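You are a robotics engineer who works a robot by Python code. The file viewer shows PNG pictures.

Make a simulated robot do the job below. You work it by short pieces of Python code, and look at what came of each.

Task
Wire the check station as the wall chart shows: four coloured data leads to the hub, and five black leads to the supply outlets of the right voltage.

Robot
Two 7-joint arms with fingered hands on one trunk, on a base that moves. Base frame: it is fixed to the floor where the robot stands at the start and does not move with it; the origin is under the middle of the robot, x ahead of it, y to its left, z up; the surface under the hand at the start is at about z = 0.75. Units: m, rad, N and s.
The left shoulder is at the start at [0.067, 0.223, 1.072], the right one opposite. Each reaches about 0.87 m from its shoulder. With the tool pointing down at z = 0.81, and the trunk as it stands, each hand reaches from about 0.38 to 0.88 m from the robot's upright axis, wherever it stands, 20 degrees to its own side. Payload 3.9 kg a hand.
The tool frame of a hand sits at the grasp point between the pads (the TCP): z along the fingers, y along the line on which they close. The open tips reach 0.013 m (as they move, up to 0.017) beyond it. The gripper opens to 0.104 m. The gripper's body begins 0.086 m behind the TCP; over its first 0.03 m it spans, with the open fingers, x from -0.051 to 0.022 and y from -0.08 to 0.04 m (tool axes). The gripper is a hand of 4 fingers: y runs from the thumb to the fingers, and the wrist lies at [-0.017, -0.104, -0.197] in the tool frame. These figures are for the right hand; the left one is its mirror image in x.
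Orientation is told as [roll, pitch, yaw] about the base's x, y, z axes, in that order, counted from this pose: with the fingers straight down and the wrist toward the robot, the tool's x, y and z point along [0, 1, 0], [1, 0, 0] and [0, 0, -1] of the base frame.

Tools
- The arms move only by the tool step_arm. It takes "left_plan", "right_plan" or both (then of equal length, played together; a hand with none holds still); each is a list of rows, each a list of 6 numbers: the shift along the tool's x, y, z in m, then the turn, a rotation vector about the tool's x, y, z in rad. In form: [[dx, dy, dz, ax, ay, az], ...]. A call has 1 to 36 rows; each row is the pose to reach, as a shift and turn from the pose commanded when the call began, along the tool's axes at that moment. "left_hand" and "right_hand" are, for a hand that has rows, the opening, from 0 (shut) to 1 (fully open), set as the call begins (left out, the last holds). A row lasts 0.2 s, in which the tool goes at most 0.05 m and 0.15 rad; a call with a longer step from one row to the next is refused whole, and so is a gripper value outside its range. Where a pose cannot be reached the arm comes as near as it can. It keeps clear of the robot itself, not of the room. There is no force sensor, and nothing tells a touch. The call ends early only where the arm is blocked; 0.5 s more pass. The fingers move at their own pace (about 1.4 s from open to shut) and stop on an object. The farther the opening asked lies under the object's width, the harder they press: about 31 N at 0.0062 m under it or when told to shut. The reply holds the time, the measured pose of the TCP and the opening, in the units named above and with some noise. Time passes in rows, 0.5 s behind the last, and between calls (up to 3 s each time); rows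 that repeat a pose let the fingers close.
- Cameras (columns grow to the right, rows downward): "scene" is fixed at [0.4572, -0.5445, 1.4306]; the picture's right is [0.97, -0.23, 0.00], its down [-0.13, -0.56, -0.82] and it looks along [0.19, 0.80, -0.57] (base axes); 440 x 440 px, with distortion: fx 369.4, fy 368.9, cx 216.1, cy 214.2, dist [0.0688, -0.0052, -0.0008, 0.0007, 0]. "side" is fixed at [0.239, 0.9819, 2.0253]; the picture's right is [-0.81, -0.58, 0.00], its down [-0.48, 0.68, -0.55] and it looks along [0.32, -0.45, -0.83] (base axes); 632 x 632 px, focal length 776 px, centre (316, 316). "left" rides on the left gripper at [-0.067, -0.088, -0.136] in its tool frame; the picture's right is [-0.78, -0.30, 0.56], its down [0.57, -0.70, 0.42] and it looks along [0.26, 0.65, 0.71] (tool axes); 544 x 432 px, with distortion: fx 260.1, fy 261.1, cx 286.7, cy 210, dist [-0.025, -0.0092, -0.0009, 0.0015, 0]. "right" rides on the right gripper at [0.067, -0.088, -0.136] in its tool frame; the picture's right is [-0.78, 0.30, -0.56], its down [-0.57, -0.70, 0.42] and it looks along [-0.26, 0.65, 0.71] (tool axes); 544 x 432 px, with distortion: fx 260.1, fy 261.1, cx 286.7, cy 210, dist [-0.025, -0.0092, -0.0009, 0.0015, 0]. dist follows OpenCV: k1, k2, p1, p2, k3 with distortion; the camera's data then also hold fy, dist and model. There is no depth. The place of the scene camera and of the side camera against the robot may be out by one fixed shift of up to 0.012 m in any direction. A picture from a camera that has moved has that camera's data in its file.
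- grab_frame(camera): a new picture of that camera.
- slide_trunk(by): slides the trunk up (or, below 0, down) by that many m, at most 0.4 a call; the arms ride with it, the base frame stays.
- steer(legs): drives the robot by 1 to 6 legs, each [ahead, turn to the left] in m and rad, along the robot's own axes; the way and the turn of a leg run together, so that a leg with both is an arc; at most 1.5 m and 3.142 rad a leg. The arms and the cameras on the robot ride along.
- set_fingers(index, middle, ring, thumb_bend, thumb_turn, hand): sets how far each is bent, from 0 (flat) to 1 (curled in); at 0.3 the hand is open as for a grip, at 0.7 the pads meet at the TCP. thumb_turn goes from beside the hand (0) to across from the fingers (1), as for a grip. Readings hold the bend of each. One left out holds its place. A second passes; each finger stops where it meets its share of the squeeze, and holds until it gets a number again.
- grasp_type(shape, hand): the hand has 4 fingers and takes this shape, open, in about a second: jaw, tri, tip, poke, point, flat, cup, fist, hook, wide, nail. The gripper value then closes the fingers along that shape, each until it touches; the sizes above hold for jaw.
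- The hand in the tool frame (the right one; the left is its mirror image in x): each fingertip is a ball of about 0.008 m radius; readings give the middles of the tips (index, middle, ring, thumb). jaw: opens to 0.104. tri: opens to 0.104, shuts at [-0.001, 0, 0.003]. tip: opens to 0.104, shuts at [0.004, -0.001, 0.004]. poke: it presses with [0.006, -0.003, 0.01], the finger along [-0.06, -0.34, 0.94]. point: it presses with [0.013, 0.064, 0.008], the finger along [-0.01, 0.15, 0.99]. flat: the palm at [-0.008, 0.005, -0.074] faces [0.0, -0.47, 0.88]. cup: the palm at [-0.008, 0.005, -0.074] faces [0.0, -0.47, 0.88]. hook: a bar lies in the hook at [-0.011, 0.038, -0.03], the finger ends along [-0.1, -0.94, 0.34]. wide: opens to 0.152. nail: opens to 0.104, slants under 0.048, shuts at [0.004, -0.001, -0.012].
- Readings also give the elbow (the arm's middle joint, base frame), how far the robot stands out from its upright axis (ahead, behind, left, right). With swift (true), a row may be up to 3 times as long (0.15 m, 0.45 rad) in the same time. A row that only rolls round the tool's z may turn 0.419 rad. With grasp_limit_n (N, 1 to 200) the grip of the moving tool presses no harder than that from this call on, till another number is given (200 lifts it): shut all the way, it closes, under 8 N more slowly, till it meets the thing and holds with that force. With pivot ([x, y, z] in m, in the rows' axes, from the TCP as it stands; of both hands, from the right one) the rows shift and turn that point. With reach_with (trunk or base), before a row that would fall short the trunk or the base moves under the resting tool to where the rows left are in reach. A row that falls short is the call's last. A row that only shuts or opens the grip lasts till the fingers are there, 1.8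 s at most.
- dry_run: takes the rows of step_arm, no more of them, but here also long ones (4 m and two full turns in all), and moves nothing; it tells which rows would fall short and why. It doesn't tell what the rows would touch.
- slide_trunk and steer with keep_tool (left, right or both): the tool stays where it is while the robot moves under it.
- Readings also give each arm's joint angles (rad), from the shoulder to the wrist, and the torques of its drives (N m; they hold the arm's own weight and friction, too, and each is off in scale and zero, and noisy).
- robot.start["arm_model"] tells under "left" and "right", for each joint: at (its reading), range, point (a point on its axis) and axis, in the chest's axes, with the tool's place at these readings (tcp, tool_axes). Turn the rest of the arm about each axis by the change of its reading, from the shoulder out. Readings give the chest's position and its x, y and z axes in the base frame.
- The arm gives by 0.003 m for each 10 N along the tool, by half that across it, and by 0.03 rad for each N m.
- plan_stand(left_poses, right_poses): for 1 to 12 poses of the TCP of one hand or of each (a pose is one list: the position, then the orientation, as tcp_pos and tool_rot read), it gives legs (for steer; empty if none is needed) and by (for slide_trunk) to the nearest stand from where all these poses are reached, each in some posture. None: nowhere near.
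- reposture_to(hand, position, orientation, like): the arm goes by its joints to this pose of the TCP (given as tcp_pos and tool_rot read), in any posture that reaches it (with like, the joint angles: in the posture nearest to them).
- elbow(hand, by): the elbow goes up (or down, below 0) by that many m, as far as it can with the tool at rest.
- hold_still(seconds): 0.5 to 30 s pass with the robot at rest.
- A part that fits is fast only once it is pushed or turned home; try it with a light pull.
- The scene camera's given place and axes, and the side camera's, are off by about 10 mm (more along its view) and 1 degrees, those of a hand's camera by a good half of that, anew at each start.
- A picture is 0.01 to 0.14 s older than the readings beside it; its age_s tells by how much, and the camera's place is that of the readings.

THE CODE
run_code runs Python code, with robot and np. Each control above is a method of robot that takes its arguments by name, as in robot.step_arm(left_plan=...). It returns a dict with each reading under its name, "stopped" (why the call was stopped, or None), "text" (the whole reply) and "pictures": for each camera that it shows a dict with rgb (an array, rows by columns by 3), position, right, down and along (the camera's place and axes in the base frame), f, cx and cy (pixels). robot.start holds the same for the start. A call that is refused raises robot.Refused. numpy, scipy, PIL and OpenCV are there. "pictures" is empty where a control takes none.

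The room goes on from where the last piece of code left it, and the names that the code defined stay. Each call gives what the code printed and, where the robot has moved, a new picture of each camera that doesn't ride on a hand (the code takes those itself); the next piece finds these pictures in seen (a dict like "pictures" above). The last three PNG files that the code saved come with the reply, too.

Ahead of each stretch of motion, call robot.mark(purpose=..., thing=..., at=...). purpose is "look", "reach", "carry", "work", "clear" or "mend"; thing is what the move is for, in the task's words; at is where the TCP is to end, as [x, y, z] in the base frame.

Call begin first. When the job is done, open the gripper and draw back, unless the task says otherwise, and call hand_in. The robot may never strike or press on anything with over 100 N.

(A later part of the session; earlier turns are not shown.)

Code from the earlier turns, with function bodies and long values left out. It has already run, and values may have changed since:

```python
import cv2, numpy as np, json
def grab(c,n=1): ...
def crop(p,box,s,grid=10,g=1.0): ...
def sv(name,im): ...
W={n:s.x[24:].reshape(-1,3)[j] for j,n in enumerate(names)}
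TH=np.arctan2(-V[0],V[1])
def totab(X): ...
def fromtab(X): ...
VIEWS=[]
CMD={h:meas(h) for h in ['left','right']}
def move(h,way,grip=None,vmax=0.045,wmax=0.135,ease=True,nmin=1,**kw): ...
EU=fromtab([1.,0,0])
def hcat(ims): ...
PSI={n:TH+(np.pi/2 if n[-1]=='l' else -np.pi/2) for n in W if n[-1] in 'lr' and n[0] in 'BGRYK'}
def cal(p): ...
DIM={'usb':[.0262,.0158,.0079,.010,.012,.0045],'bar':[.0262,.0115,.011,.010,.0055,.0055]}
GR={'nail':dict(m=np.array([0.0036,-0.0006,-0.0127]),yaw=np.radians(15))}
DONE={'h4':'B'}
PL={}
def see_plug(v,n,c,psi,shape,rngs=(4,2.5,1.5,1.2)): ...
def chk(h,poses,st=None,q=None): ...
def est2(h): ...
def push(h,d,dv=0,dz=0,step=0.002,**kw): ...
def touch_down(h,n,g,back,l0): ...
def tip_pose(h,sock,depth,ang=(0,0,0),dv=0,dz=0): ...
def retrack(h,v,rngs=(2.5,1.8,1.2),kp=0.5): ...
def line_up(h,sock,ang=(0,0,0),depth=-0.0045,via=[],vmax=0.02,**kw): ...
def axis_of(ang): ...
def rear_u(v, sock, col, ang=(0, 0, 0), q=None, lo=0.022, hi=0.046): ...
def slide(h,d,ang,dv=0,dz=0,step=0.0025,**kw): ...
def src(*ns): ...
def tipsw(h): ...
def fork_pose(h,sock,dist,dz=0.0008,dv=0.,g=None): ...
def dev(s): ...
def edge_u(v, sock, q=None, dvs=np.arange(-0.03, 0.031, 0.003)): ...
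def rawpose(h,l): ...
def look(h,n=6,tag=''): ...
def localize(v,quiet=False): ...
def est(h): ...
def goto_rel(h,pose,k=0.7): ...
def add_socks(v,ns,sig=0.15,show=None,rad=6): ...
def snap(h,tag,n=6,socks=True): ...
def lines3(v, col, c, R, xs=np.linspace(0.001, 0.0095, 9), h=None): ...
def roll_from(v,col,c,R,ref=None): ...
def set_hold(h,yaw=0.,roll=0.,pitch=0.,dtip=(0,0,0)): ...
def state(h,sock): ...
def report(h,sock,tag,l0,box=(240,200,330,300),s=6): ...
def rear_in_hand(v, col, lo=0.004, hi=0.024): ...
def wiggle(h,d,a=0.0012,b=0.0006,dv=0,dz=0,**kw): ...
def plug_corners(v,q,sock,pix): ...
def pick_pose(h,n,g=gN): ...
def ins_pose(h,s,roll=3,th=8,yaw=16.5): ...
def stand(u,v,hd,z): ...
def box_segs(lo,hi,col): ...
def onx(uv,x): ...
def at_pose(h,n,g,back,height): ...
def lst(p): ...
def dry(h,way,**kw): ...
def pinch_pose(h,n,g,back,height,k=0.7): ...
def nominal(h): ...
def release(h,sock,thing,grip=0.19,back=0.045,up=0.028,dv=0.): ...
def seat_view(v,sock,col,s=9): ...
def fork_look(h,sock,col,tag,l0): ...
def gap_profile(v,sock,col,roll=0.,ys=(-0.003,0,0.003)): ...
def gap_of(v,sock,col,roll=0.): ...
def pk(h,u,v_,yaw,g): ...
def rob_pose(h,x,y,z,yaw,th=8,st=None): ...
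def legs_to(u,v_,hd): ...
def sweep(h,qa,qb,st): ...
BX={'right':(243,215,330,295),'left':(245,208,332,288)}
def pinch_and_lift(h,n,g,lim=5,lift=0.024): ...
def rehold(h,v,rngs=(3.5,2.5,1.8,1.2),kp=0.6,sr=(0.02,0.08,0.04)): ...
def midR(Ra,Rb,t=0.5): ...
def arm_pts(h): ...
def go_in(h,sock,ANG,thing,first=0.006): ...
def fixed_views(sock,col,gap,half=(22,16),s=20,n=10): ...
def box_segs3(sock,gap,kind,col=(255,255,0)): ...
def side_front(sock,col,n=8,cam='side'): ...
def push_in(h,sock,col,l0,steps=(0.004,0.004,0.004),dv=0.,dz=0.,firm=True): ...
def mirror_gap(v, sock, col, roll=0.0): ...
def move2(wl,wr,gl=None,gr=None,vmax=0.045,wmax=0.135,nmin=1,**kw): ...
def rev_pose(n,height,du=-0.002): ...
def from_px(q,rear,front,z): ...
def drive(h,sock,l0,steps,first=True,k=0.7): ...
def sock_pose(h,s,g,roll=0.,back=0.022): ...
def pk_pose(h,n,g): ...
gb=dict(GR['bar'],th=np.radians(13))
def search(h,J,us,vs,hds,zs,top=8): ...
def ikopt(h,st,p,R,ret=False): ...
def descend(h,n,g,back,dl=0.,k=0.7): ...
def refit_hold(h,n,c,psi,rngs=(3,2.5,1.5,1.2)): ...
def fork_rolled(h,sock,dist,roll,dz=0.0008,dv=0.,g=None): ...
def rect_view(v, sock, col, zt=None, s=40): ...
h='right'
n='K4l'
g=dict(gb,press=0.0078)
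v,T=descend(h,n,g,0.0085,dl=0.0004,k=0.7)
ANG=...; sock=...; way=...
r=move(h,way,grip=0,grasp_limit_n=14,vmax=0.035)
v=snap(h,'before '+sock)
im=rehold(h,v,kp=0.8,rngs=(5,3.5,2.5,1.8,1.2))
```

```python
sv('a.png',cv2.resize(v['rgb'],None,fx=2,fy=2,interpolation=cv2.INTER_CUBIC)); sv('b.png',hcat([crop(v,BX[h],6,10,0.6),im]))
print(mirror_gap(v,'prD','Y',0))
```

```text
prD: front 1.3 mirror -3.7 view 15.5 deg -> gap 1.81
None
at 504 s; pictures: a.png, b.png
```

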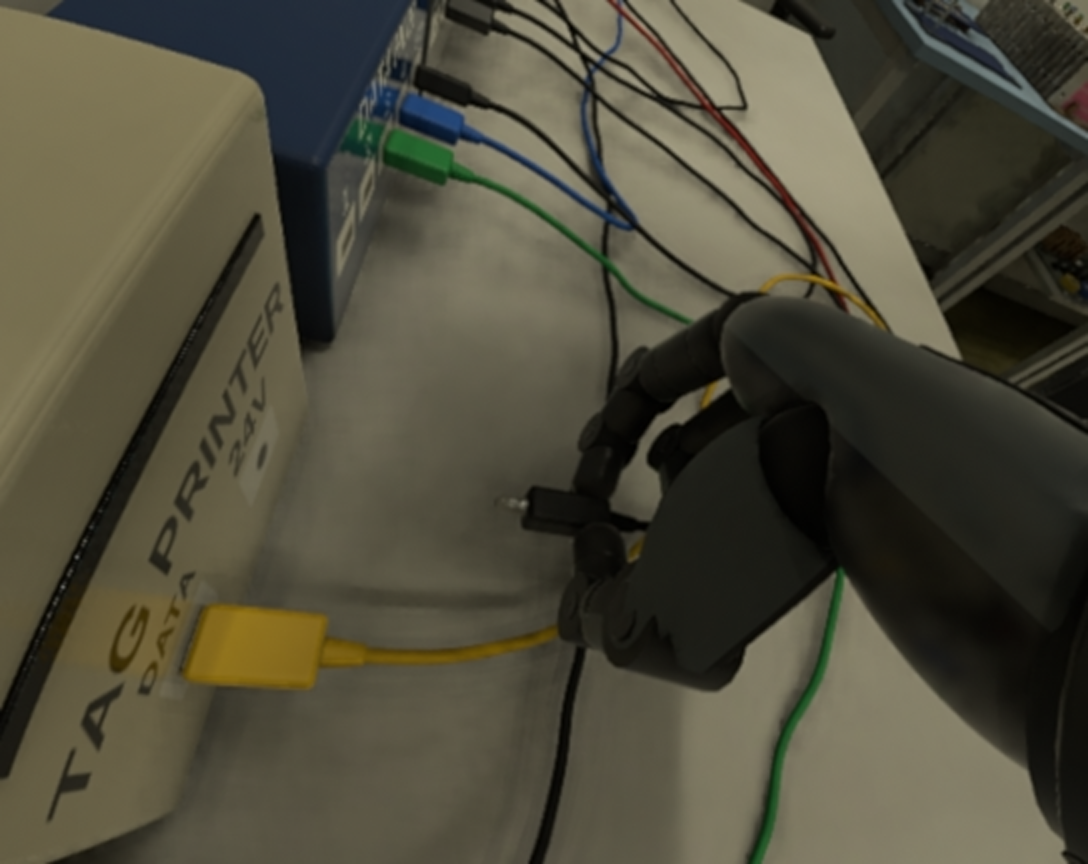

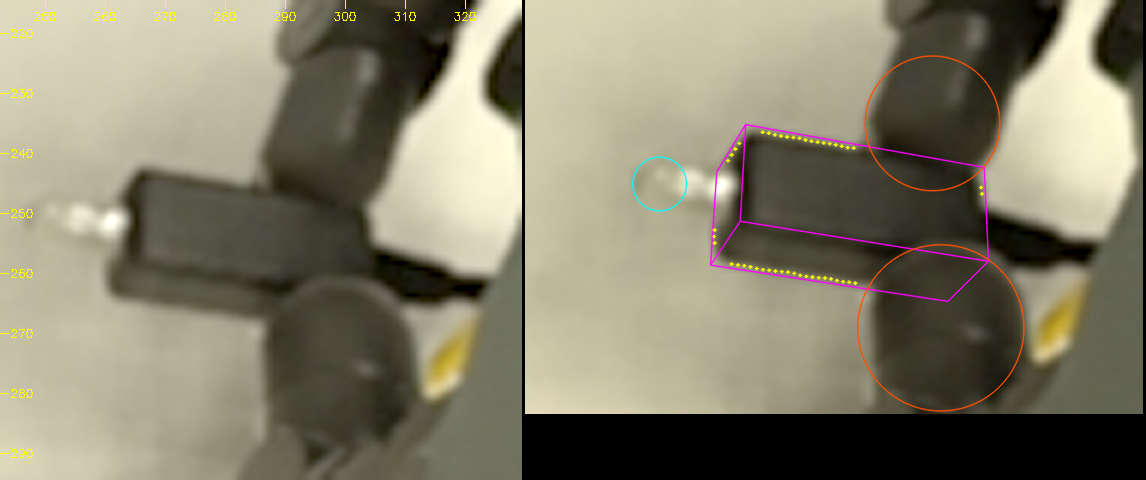

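```python
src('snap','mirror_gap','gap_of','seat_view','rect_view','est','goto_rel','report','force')
sv('a.png',hcat([crop(v,(75,285,135,360),10,10,0.8),crop(v,(100,195,160,260),10,10,0.8)]))
```

```text
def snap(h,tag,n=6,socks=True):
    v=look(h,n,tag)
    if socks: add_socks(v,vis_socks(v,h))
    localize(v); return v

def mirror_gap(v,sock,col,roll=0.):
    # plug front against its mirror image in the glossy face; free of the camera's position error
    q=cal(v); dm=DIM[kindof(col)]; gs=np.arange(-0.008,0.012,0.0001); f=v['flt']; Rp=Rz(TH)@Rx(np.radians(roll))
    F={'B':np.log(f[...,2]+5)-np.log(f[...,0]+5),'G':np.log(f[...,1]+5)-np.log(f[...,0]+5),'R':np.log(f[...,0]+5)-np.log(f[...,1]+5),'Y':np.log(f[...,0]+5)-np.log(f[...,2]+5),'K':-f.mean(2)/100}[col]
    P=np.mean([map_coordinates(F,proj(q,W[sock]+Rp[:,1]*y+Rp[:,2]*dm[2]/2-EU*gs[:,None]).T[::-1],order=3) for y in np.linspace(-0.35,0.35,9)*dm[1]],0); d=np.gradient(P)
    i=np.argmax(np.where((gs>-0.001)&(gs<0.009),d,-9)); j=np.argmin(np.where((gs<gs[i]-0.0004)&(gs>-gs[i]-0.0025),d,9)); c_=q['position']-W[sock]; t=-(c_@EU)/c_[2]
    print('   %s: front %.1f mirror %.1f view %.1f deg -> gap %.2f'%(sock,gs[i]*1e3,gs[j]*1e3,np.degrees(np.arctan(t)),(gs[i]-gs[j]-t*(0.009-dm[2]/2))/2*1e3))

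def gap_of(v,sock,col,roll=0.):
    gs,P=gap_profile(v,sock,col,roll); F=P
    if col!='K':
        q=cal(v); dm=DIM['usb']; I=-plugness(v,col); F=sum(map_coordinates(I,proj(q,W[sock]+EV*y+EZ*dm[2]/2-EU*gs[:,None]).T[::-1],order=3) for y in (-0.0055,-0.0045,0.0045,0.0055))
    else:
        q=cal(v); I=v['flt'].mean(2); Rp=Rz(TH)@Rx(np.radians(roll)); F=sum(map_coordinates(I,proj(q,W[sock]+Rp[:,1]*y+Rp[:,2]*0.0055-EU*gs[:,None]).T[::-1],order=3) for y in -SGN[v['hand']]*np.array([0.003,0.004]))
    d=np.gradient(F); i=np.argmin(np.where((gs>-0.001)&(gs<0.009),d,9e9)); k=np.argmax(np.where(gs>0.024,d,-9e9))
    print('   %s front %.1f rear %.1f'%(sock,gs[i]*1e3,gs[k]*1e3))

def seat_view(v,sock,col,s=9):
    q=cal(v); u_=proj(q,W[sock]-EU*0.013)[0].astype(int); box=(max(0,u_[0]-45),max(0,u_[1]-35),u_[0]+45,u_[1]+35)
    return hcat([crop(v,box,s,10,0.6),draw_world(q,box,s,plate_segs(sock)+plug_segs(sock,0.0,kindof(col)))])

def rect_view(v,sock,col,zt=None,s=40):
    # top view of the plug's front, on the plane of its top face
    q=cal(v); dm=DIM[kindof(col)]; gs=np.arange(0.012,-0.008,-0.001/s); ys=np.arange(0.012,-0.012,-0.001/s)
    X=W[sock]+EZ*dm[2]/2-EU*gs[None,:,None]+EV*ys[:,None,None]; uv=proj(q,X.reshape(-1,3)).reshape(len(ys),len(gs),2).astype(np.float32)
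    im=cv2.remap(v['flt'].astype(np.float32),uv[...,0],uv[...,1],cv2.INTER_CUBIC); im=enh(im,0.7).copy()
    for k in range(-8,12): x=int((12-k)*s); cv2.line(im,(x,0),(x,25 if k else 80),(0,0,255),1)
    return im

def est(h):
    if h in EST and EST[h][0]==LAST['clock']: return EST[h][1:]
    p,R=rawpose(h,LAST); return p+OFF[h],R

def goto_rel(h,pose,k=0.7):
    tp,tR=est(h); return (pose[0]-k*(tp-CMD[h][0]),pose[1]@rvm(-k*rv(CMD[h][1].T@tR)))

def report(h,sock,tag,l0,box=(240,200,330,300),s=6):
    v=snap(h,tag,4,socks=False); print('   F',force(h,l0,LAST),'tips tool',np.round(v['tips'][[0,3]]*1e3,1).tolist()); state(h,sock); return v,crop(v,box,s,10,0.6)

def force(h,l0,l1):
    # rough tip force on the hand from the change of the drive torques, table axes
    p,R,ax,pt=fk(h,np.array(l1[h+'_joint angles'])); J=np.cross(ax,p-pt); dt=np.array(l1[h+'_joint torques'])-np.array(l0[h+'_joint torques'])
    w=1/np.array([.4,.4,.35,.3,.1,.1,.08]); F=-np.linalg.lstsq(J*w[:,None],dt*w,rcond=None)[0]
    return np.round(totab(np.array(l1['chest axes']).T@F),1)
at 504 s; pictures: a.png
```

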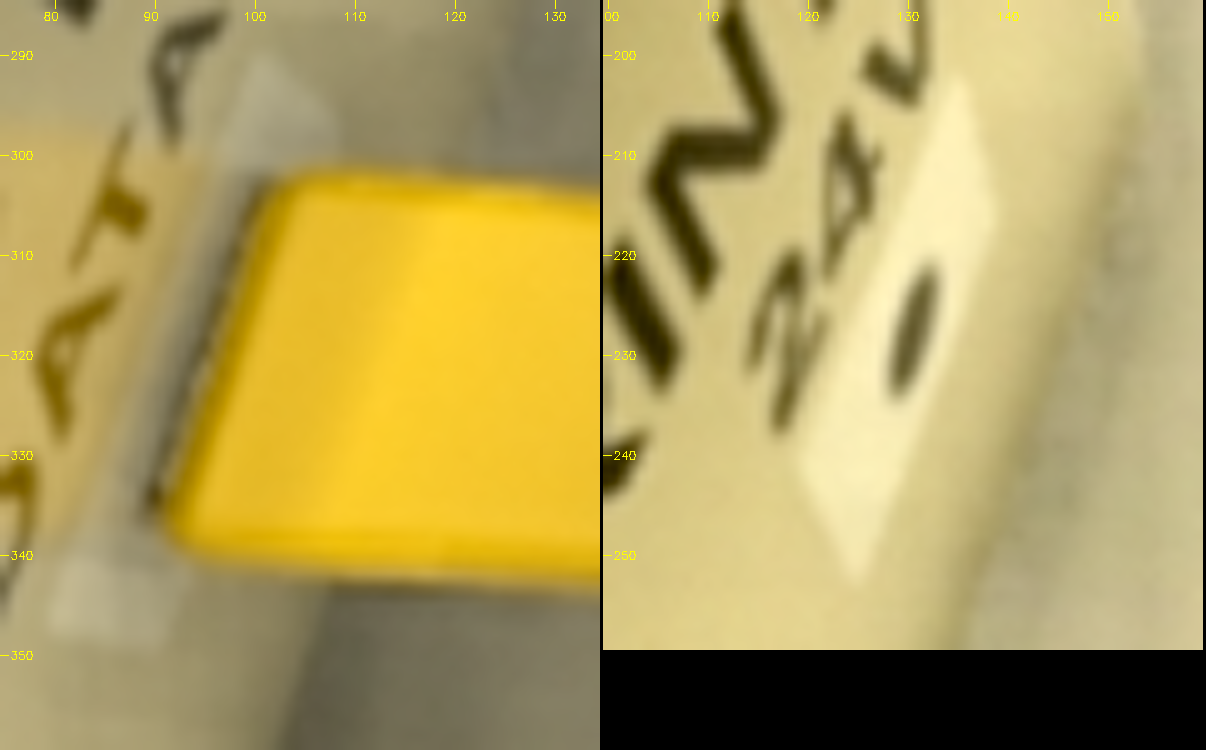

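```python
thing="black lead's plug into the printer's 24 V socket"
l0,v,v1,im=go_in(h,sock,ANG,thing,first=0.005)
sv('a.png',im); sv('b.png',cv2.resize(v1['rgb'],None,fx=2,fy=2,interpolation=cv2.INTER_CUBIC))
```

```text
right rows 5 t 505.5 tab [0.9021 0.3855 0.7778] err mm [-1.2  1.5 -2.1] rot err [-0.004  0.004  0.004] w 0.0054 margin 0.35 chest z 1.1641
   loc at prP 0 socks; off command mm [-1.7  1.2 -1.9] mrad [-4.  3.  3.] px 
   tip depth -4.9 lat 0.35 up -1.01 rpy [4.9 0.2 0. ]
   elbow, wrist [[0.729, 0.216, 1.126], [0.873, 0.487, 0.975], [0.873, 0.456, 0.929]] [1.281, 0.707, -1.648, 0.787, -1.642, 1.656, -0.134]
right rows 5 t 507.0 tab [0.9108 0.3838 0.7792] err mm [-2.4  0.  -1.3] rot err [-0.005  0.003  0.004] w 0.0059 margin 0.35 chest z 1.1641
   loc in prP 0 socks; off command mm [-2.8  1.3 -0.8] mrad [-4.  2.  4.] px 
   F [-3.8  0.5  1.4] tips tool [[7.6, 8.9, -10.8], [0.1, -14.2, -14.1]]
   tip depth 3.9 lat 0.21 up 0.72 rpy [4.8 0.1 0. ]
at 507 s; pictures: scene, side, a.png, b.png
```

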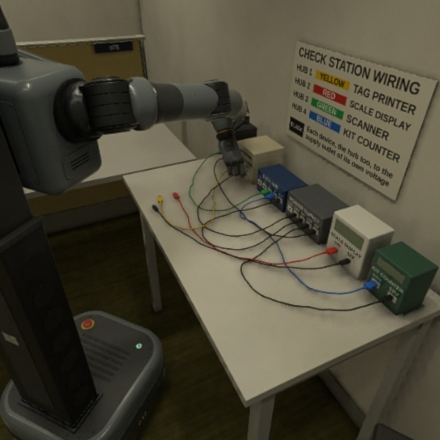

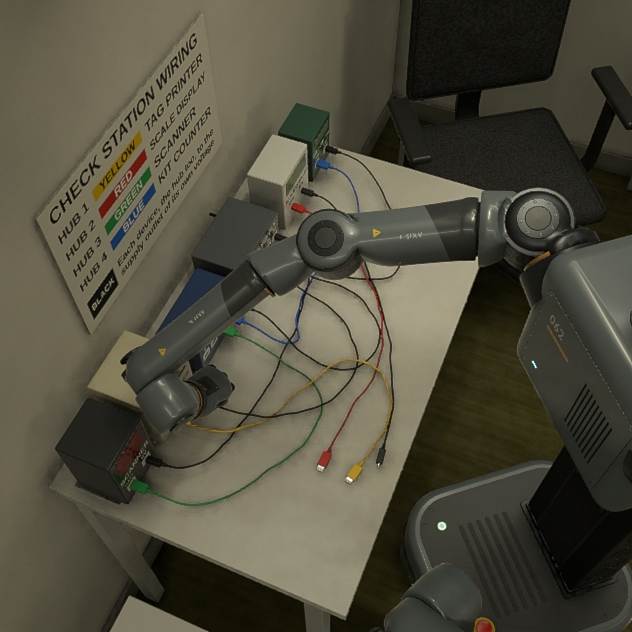

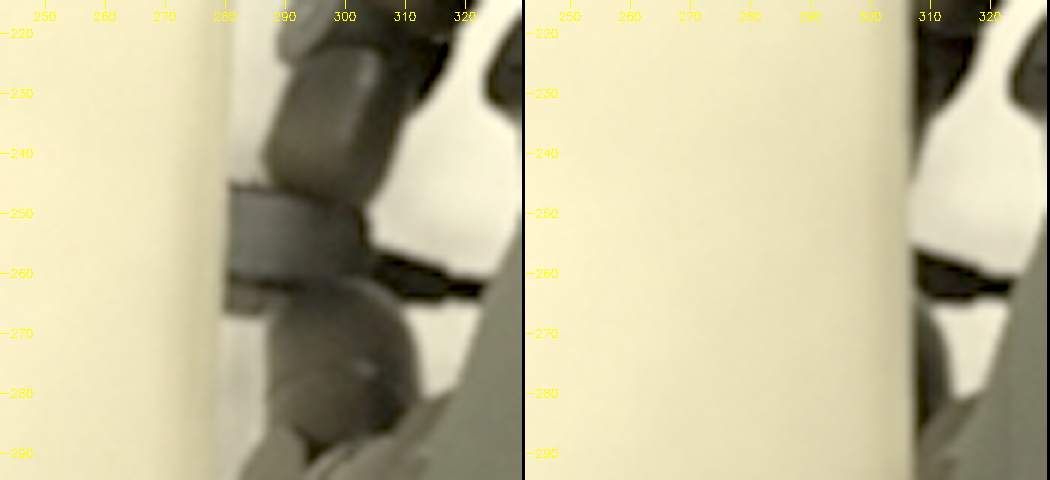

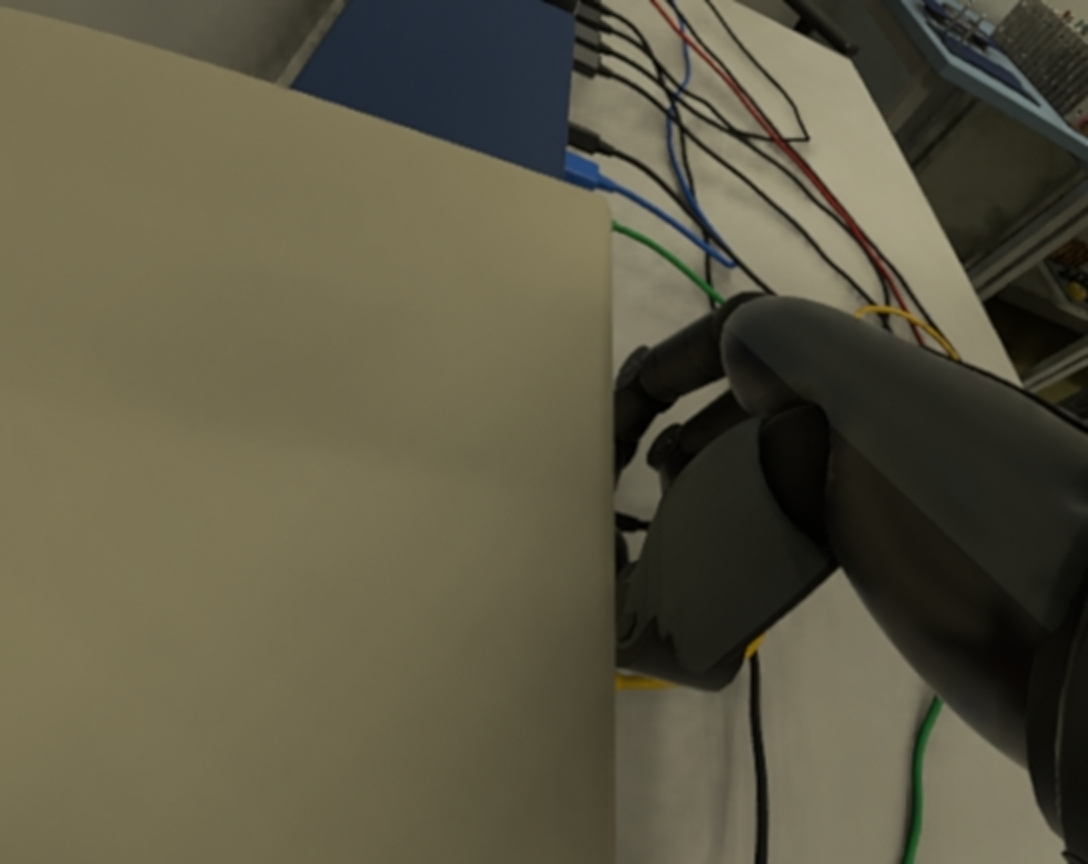

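```python
v1=drive(h,sock,l0,(0.004,0.004,0.004))
sv('a.png',crop(v1,(280,200,370,300),7,10,0.6))
```

```text
tip depth 3.9 lat 0.21 up 0.72 rpy [4.8 0.1 0. ]
right rows 2 t 507.8 tab [0.9133 0.3843 0.779 ] err mm [-4.   0.6 -1. ] rot err [-0.004  0.     0.006] w 0.004 margin 0.35 chest z 1.1619
   loc in prP 0 socks; off command mm [-4.2  1.1 -1.9] mrad [-4.  0.  5.] px 
   F [-5.8 -0.   1.9] tips tool [[7.6, 8.9, -10.8], [-2.0, -12.6, -14.1]]
   tip depth 6.5 lat -0.07 up -0.82 rpy [4.8 0.  0.2]
right rows 2 t 508.4 tab [0.9155 0.3847 0.7792] err mm [-5.7  1.  -1.4] rot err [-0.004  0.005  0.005] w 0.0034 margin 0.35 chest z 1.1619
   loc in prP 0 socks; off command mm [-5.7  1.4 -1.9] mrad [-4.  3.  5.] px 
   F [-10.2  -0.9   1.3] tips tool [[7.6, 8.9, -10.8], [-3.1, -11.9, -14.3]]
   tip depth 9.0 lat 0.31 up -0.38 rpy [4.8 0.2 0.1]
right rows 2 t 509.3 tab [0.9204 0.385  0.7793] err mm [-4.8  1.5 -1.6] rot err [-0.004  0.002  0.004] w 0.0031 margin 0.35 chest z 1.1619
   loc in prP 0 socks; off command mm [-4.7  1.3 -1.9] mrad [-4.  1.  4.] px 
   F [-8.7 -0.2  1. ] tips tool [[7.9, 8.1, -11.2], [-4.1, -12.2, -14.3]]
   tip depth 13.9 lat -0.13 up -0.03 rpy [4.8 0.1 0. ]
at 509 s; pictures: scene, side, a.png
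```

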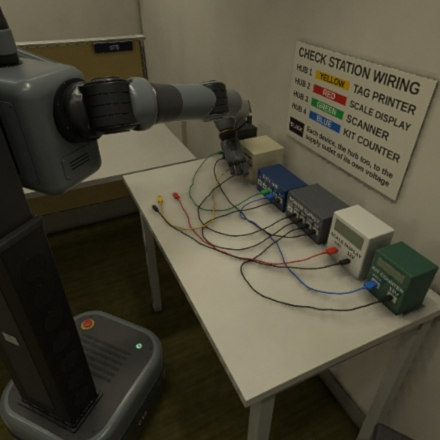

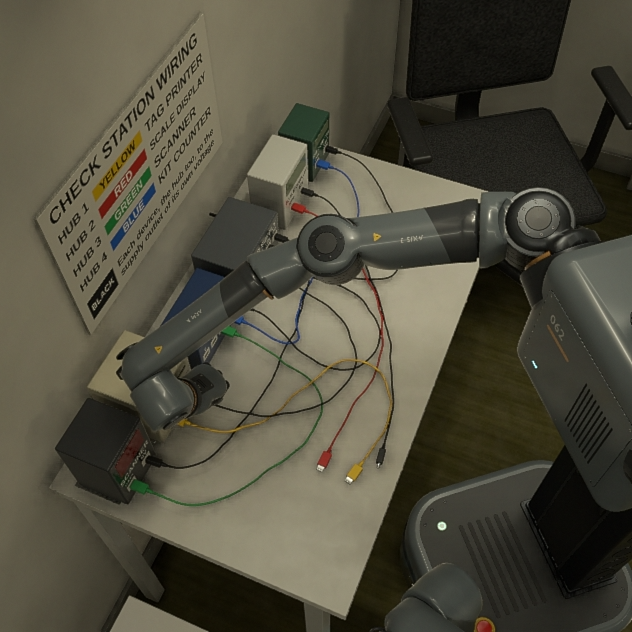

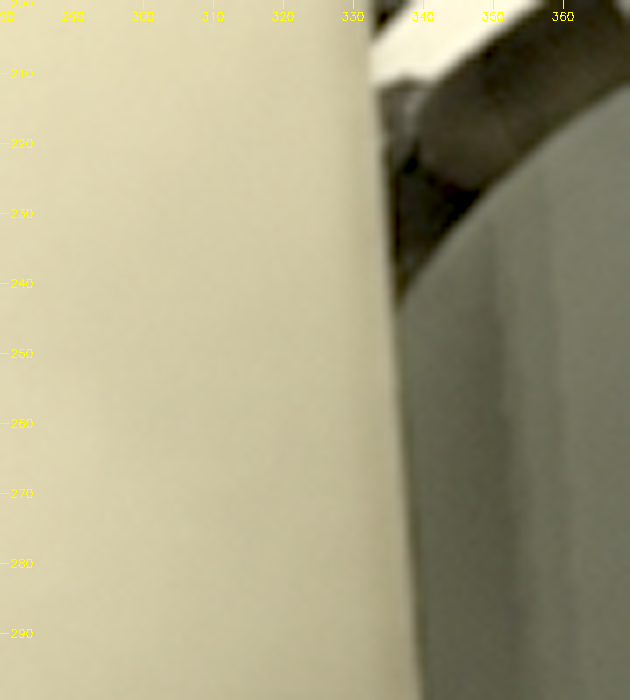

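```python
v1=drive(h,sock,l0,(0.003,),first=False)
```

```text
tip depth 13.9 lat -0.13 up -0.03 rpy [4.8 0.1 0. ]
right rows 2 t 509.9 tab [0.9222 0.3865 0.7792] err mm [-6.   2.9 -1.7] rot err [-0.005  0.005  0.005] w 0.003 margin 0.35 chest z 1.1629
   loc in prP 0 socks; off command mm [-6.9  2.2 -1.5] mrad [-5.  3.  4.] px 
   F [-12.2  -0.4   0.7] tips tool [[7.5, 8.0, -11.4], [-2.2, -11.3, -13.6]]
   tip depth 14.8 lat 0.91 up 0.33 rpy [4.8 0.2 0.1]
at 510 s; pictures: scene, side
```

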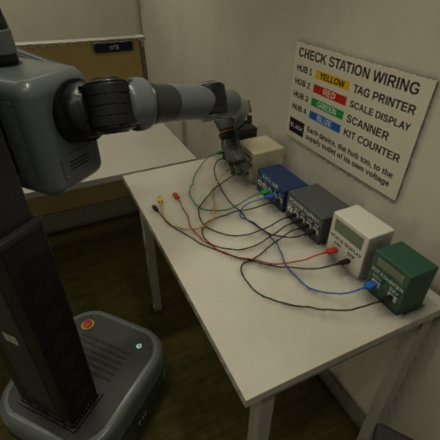

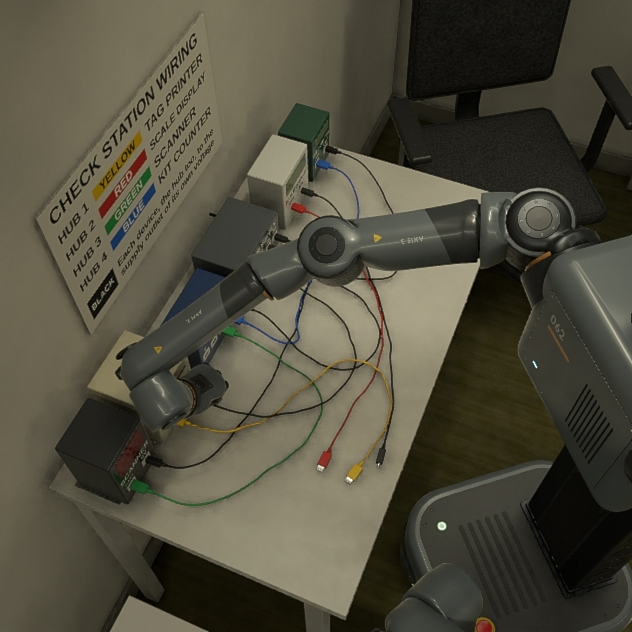

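```python
v1=drive(h,sock,l0,(0.002,),first=False)
d=(CMD[h][0]-est(h)[0])@EU+0.0003; print(d)
push(h,-d,step=0.004); DONE[sock]='K'
v=release(h,sock,"black lead's plug in the printer",grip=0.165,back=0.07,up=0.03,dv=-0.003)
mirror_gap(v,sock,'K',5); gap_of(v,sock,'K',5); mirror_gap(v,'prD','Y'); gap_of(v,'prD','Y')
sv('a.png',seat_view(v,sock,'K',7)); sv('b.png',cv2.resize(v['rgb'],None,fx=2,fy=2,interpolation=cv2.INTER_CUBIC))
```

```text
tip depth 14.8 lat 0.91 up 0.33 rpy [4.8 0.2 0.1]
right rows 2 t 510.6 tab [0.9223 0.3868 0.7791] err mm [-8.   3.9 -1.6] rot err [-0.005  0.004  0.003] w 0.003 margin 0.35 chest z 1.1635
   loc in prP 0 socks; off command mm [-8.8  3.1 -1.3] mrad [-5.  4.  4.] px 
   F [-15.9  -0.8   2. ] tips tool [[7.5, 8.0, -11.4], [-2.2, -11.3, -13.6]]
   tip depth 14.9 lat 1.15 up 0.28 rpy [4.8 0.2 0. ]
0.009136132714200561
right rows 3 t 511.5 tab [0.9196 0.3851 0.7791] err mm [-1.5  2.1 -1.6] rot err [-0.003 -0.003  0.006] w 0.003 margin 0.36 chest z 1.163
right rows 1 t 513.0 tab [0.9204 0.3816 0.779 ] err mm [-0.8 -1.3 -1.7] rot err [ 0.    -0.002  0.003] w 0.0215 margin 0.36 chest z 1.1627
right rows 6 t 514.6 tab [0.8515 0.3824 0.81  ] err mm [ 0.3  2.4 -0.7] rot err [-0.002 -0.001  0.003] w 0.0191 margin 0.3 chest z 1.1628
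    h1(x) [-0.5  0.6] | h2(x) [-0.9  0.8]
   loc after prP 0 socks; off command mm [-1.   1.9 -1.3] mrad [-3. -2.  2.] px 
   prP: front 0.5 mirror -2.0 view 9.9 deg -> gap 0.95
   prP front 0.6 rear 27.4
   prD: front 1.2 mirror -2.5 view 9.9 deg -> gap 1.42
   prD front 1.0 rear 28.0
at 515 s; pictures: scene, side, a.png, b.png
```

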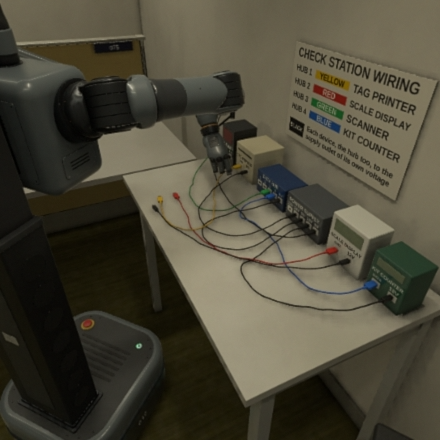

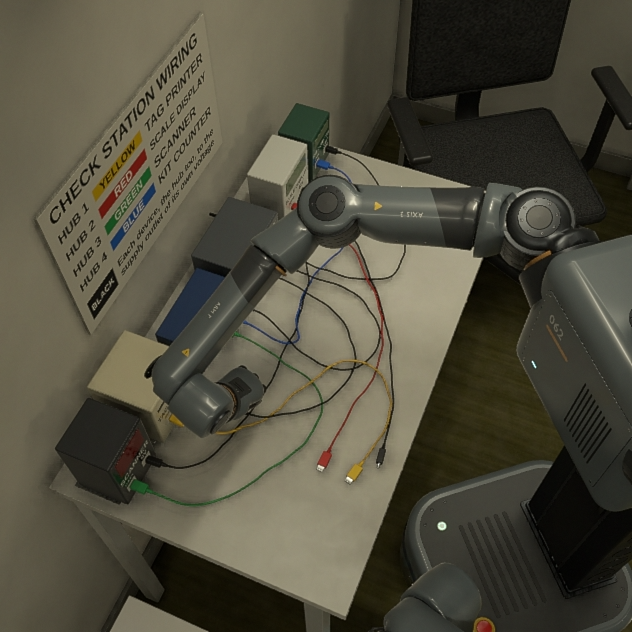

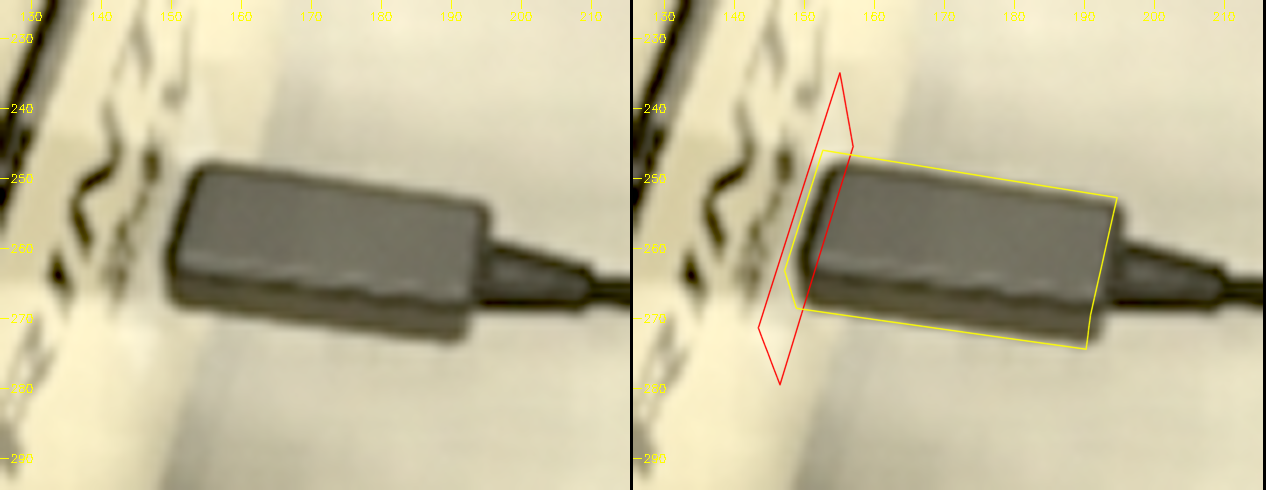

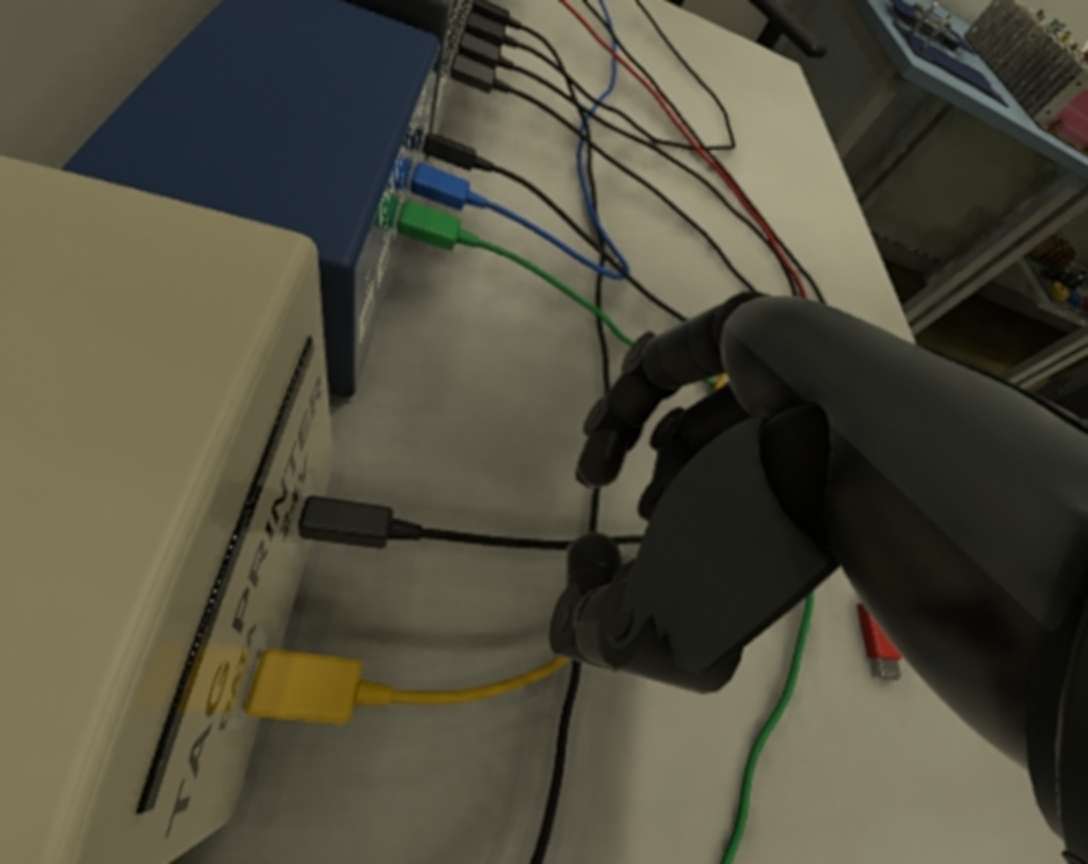

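```python
print({k:{a:(np.round(np.degrees(b),1) if a in('roll','lean','yaw','pitch') else b) for a,b in g.items()} for k,g in GR.items()})
print(DIM); print(gb)
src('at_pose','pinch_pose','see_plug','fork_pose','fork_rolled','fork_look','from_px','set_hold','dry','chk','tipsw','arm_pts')
qs=seen['side']
im=qs['rgb']; sv('a.png',cv2.resize(im[400:520,290:410],None,fx=8,fy=8,interpolation=cv2.INTER_CUBIC))
```

```text
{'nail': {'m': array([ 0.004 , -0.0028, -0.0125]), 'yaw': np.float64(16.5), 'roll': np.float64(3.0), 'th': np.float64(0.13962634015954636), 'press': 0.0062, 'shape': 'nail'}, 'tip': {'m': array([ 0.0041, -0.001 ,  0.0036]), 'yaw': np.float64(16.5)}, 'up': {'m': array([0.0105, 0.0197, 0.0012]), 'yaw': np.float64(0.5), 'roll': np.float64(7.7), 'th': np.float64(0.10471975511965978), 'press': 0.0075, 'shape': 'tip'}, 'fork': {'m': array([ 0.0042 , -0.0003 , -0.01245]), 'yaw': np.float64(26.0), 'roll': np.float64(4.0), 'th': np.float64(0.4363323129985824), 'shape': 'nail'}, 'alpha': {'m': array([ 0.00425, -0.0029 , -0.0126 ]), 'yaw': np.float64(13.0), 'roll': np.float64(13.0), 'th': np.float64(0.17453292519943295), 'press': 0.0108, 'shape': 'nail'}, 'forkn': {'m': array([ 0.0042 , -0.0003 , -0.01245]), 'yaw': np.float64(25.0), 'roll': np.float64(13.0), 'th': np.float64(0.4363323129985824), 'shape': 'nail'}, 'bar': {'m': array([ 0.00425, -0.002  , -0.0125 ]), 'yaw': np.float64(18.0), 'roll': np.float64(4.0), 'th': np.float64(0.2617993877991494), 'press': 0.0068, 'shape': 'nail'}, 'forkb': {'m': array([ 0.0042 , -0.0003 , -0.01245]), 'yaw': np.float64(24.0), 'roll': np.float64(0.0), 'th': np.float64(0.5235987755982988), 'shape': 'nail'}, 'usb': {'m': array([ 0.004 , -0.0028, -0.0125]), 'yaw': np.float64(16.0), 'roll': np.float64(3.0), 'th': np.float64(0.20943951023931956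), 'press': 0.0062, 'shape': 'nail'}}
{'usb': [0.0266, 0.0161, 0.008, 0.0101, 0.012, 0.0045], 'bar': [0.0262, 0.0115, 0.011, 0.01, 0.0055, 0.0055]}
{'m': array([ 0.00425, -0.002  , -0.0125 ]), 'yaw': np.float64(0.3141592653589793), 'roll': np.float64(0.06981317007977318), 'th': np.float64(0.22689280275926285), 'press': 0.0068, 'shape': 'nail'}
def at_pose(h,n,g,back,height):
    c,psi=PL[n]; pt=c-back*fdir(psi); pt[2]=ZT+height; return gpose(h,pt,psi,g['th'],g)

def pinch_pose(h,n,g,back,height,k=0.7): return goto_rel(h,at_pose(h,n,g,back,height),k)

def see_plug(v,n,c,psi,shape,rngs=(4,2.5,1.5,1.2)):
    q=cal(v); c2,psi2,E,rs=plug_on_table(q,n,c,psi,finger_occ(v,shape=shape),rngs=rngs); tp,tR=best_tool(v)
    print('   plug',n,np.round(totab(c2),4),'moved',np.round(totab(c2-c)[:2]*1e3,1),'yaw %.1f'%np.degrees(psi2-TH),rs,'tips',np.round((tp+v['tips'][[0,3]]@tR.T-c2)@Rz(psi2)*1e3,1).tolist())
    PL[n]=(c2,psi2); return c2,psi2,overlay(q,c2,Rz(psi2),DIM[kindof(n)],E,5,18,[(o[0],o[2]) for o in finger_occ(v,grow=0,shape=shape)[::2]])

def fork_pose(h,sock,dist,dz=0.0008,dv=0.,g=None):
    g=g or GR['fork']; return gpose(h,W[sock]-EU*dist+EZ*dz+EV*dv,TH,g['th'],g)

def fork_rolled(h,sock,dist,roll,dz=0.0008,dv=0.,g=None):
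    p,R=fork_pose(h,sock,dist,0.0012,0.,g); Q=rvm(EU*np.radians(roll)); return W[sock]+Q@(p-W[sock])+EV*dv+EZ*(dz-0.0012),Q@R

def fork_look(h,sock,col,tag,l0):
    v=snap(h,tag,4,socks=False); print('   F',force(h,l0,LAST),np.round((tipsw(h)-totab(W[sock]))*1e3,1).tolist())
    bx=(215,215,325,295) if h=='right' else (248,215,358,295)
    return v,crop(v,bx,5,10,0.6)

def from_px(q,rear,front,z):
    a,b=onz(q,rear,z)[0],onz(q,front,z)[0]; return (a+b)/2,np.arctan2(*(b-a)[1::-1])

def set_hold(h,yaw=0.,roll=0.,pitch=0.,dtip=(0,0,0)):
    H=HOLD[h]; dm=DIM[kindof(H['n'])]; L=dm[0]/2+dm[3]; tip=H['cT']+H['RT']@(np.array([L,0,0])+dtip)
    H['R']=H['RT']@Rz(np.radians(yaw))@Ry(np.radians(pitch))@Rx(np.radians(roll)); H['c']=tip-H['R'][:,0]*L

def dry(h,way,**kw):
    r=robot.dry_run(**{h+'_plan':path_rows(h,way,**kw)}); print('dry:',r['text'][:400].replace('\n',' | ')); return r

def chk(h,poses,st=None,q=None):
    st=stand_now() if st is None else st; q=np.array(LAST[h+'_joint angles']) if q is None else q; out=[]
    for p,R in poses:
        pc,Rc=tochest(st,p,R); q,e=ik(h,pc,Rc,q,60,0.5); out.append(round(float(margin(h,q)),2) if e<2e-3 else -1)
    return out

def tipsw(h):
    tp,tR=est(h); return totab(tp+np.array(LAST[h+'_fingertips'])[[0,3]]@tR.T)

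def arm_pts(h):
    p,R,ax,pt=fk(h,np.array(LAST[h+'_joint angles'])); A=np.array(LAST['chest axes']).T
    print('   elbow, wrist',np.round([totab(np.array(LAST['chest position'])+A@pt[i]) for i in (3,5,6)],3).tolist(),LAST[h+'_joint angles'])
at 515 s; pictures: a.png
```

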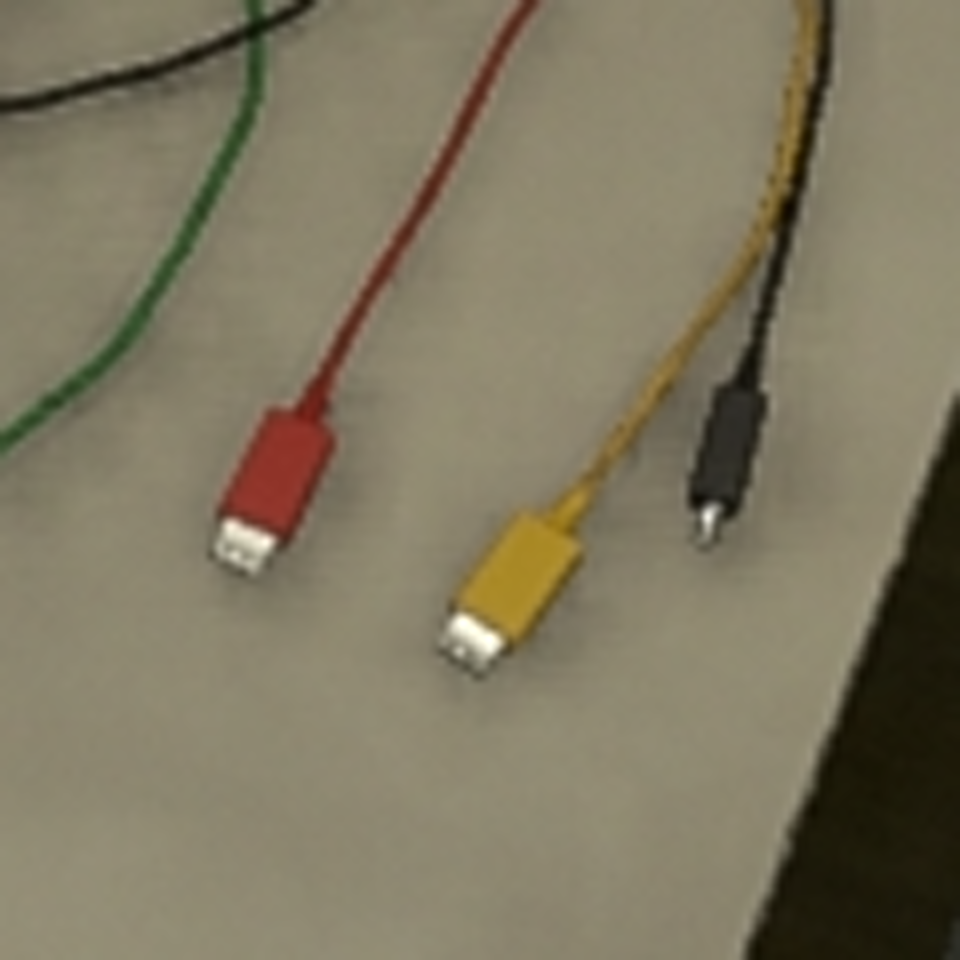

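```python
import types
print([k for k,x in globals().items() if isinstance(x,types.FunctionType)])
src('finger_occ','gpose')
for nm,a,b in (('Rl',(302,420),(254,524)),('Yl',(550,525),(482,624)),('K5l',(742,385),(713,505))):
    f=lambda p:np.array([290+(p[0]+0.5)/8-0.5,400+(p[1]+0.5)/8-0.5])
    try:
        c,psi=from_px(cal(qs) if 'hand' in qs else qs,f(a),f(b),0.756); print(nm,np.round(totab(c),4),np.degrees(psi-TH).round(1),'was',np.round(totab(W[nm]),4),np.degrees(PSI[nm]-TH).round(1))
    except Exception as ex: print(ex)
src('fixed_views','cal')
```

```text
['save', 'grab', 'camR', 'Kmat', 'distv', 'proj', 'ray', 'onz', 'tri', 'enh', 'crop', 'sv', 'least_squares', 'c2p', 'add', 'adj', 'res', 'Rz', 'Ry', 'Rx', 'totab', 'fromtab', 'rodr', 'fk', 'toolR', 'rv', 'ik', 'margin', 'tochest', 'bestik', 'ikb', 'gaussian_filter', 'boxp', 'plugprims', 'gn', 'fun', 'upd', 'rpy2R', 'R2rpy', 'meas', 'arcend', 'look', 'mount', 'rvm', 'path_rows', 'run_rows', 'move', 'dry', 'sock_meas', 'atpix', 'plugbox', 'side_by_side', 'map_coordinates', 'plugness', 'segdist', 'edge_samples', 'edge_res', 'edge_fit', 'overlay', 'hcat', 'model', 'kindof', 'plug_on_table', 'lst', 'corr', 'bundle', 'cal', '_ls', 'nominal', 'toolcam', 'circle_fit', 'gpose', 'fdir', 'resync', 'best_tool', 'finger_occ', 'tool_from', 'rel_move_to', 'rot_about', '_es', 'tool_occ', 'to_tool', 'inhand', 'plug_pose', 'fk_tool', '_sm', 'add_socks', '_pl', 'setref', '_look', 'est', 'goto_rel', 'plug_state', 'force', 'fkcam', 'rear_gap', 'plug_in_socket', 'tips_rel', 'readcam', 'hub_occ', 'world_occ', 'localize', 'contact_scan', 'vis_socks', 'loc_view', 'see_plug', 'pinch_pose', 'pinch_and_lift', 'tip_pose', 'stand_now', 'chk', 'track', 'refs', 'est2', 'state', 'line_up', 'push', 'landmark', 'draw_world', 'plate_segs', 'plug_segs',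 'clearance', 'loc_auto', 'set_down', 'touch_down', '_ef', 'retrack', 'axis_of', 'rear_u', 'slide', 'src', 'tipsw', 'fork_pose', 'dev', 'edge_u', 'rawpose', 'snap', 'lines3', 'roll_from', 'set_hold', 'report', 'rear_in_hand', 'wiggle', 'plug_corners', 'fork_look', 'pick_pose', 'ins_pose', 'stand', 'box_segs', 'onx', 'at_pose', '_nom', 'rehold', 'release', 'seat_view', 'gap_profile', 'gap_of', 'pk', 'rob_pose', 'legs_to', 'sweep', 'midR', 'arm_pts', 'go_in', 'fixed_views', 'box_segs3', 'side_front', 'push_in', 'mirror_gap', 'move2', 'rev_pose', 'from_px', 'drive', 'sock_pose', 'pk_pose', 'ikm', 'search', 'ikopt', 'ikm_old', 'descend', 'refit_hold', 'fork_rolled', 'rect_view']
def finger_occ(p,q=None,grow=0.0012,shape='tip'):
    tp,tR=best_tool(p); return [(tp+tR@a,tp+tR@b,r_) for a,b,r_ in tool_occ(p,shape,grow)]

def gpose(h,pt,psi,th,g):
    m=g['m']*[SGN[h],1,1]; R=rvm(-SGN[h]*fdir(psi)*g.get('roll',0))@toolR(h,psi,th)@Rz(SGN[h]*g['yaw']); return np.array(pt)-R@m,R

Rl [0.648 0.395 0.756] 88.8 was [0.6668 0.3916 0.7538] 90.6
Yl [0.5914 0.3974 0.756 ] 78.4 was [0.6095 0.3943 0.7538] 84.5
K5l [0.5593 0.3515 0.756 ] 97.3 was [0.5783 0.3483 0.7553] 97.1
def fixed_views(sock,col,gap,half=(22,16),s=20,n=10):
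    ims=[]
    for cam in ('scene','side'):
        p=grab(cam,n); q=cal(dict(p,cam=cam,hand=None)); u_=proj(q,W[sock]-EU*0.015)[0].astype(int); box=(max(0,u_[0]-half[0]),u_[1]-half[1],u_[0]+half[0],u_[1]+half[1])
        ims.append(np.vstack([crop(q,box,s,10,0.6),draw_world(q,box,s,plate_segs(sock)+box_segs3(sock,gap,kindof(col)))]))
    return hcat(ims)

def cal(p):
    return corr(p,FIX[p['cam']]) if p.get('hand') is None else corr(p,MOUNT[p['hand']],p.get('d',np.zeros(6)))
at 515 s; pictures: none, as the robot has not moved
```

```python
qs=cal(dict(grab('side',6),cam='side',hand=None))
for nm,a,b in (('Rl',(302,420),(254,524)),('Yl',(550,525),(482,624)),('K5l',(742,385),(713,505))):
    c,psi=from_px(qs,f(a),f(b),0.756); print(nm,np.round(totab(c),4),np.degrees(psi-TH).round(1),'was',np.round(totab(W[nm]),4),np.degrees(PSI[nm]-TH).round(1))
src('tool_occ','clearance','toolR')
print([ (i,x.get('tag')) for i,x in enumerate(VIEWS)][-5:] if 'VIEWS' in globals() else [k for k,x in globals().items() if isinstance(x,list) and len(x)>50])
```

```text
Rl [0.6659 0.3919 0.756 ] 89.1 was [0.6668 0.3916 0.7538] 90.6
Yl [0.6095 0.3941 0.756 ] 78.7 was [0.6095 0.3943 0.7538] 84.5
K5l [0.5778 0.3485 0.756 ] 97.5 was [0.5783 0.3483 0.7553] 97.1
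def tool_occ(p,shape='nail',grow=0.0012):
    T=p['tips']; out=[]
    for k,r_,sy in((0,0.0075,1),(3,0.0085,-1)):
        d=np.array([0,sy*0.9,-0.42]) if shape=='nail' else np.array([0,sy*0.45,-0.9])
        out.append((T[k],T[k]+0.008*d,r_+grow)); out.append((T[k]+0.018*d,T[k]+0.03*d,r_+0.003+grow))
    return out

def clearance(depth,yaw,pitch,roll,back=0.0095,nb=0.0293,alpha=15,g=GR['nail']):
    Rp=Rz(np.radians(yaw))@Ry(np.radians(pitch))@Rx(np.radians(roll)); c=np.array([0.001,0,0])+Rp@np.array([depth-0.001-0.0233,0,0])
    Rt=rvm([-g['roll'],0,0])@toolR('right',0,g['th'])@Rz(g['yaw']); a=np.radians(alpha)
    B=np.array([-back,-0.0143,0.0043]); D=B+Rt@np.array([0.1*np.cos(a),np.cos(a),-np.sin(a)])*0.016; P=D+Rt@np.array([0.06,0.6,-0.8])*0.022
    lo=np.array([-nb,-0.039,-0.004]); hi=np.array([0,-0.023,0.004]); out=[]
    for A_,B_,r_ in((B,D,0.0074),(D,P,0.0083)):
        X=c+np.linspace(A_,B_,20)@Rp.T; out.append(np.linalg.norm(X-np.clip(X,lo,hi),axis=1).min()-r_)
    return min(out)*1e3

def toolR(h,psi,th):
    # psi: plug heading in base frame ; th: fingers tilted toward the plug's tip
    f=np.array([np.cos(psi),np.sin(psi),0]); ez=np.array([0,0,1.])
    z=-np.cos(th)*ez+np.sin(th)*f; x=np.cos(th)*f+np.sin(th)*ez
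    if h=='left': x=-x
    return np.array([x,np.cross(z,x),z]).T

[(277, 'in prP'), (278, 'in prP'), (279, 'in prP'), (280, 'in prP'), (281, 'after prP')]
at 515 s; pictures: none, as the robot has not moved
```

```python
n='Rl'; sock='h2'; ga=dict(GR['alpha'],roll=np.radians(10.5),press=0.0102)
c,psi=from_px(qs,f((302,420)),f((254,524)),0.756); c[2]=W[n][2]; W[n]=c; PSI[n]=psi
PL[n]=(W[n].copy(),PSI[n]); Pk=at_pose(h,n,ga,0.009,0.030); p0,Ra=CMD[h]
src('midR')
way=[(fromtab([0.78,0.385,0.832]),midR(Ra,Pk[1],0.35)),(fromtab([0.69,0.385,0.82]),midR(Ra,Pk[1],0.85)),Pk]
print(chk(h,way)); dry(h,way)
print(np.round(totab(Pk[0]),4))
```

```text
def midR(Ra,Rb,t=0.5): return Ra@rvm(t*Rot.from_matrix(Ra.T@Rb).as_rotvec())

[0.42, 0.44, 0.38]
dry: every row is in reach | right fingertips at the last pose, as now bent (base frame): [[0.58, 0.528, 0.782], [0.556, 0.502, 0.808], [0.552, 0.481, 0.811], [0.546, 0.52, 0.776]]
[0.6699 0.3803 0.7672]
at 515 s; pictures: scene, side
```

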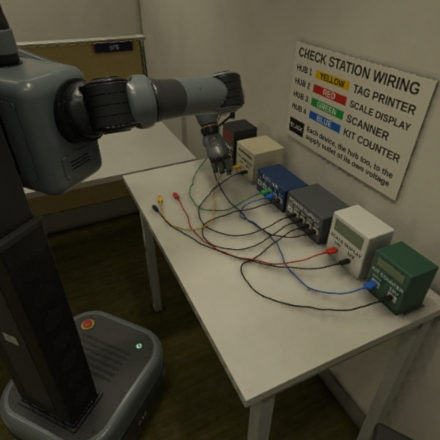

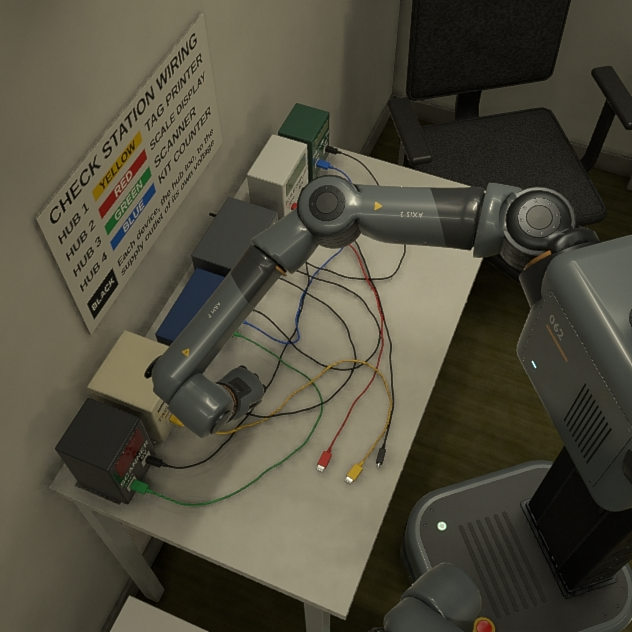

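```python
robot.mark(purpose='reach',thing="red lead's free plug",at=lst(at_pose(h,n,ga,0.0078,ga['press'])[0]))
r=move(h,way,grip=0.24); print(r['stopped'])
v=snap(h,'above '+n); c,psi,im=see_plug(v,n,*PL[n],'nail',rngs=(6,4,2.5,1.5,1.2))
sv('a.png',im); sv('b.png',cv2.resize(v['rgb'],None,fx=2,fy=2,interpolation=cv2.INTER_CUBIC))
```

```text
right rows 14 t 517.9 tab [0.669  0.3806 0.7656] err mm [-1.   0.4 -1.6] rot err [0.    0.006 0.006] w 0.0251 margin 0.41 chest z 1.1599
None
    h1 [ 0.2 -0.6]
   loc above Rl 1 socks; off command mm [-1.5  0.3 -1.3] mrad [-0.  6.  6.] px 0.03
   plug Rl [0.6667 0.3912 0.7538] moved [ 0.8 -0.6] yaw 87.9 (73, 0.04, [1.0, 0.5]) tips [[-7.9, -20.3, 28.3], [-7.7, 21.3, 22.2]]
at 518 s; pictures: scene, side, a.png, b.png
```

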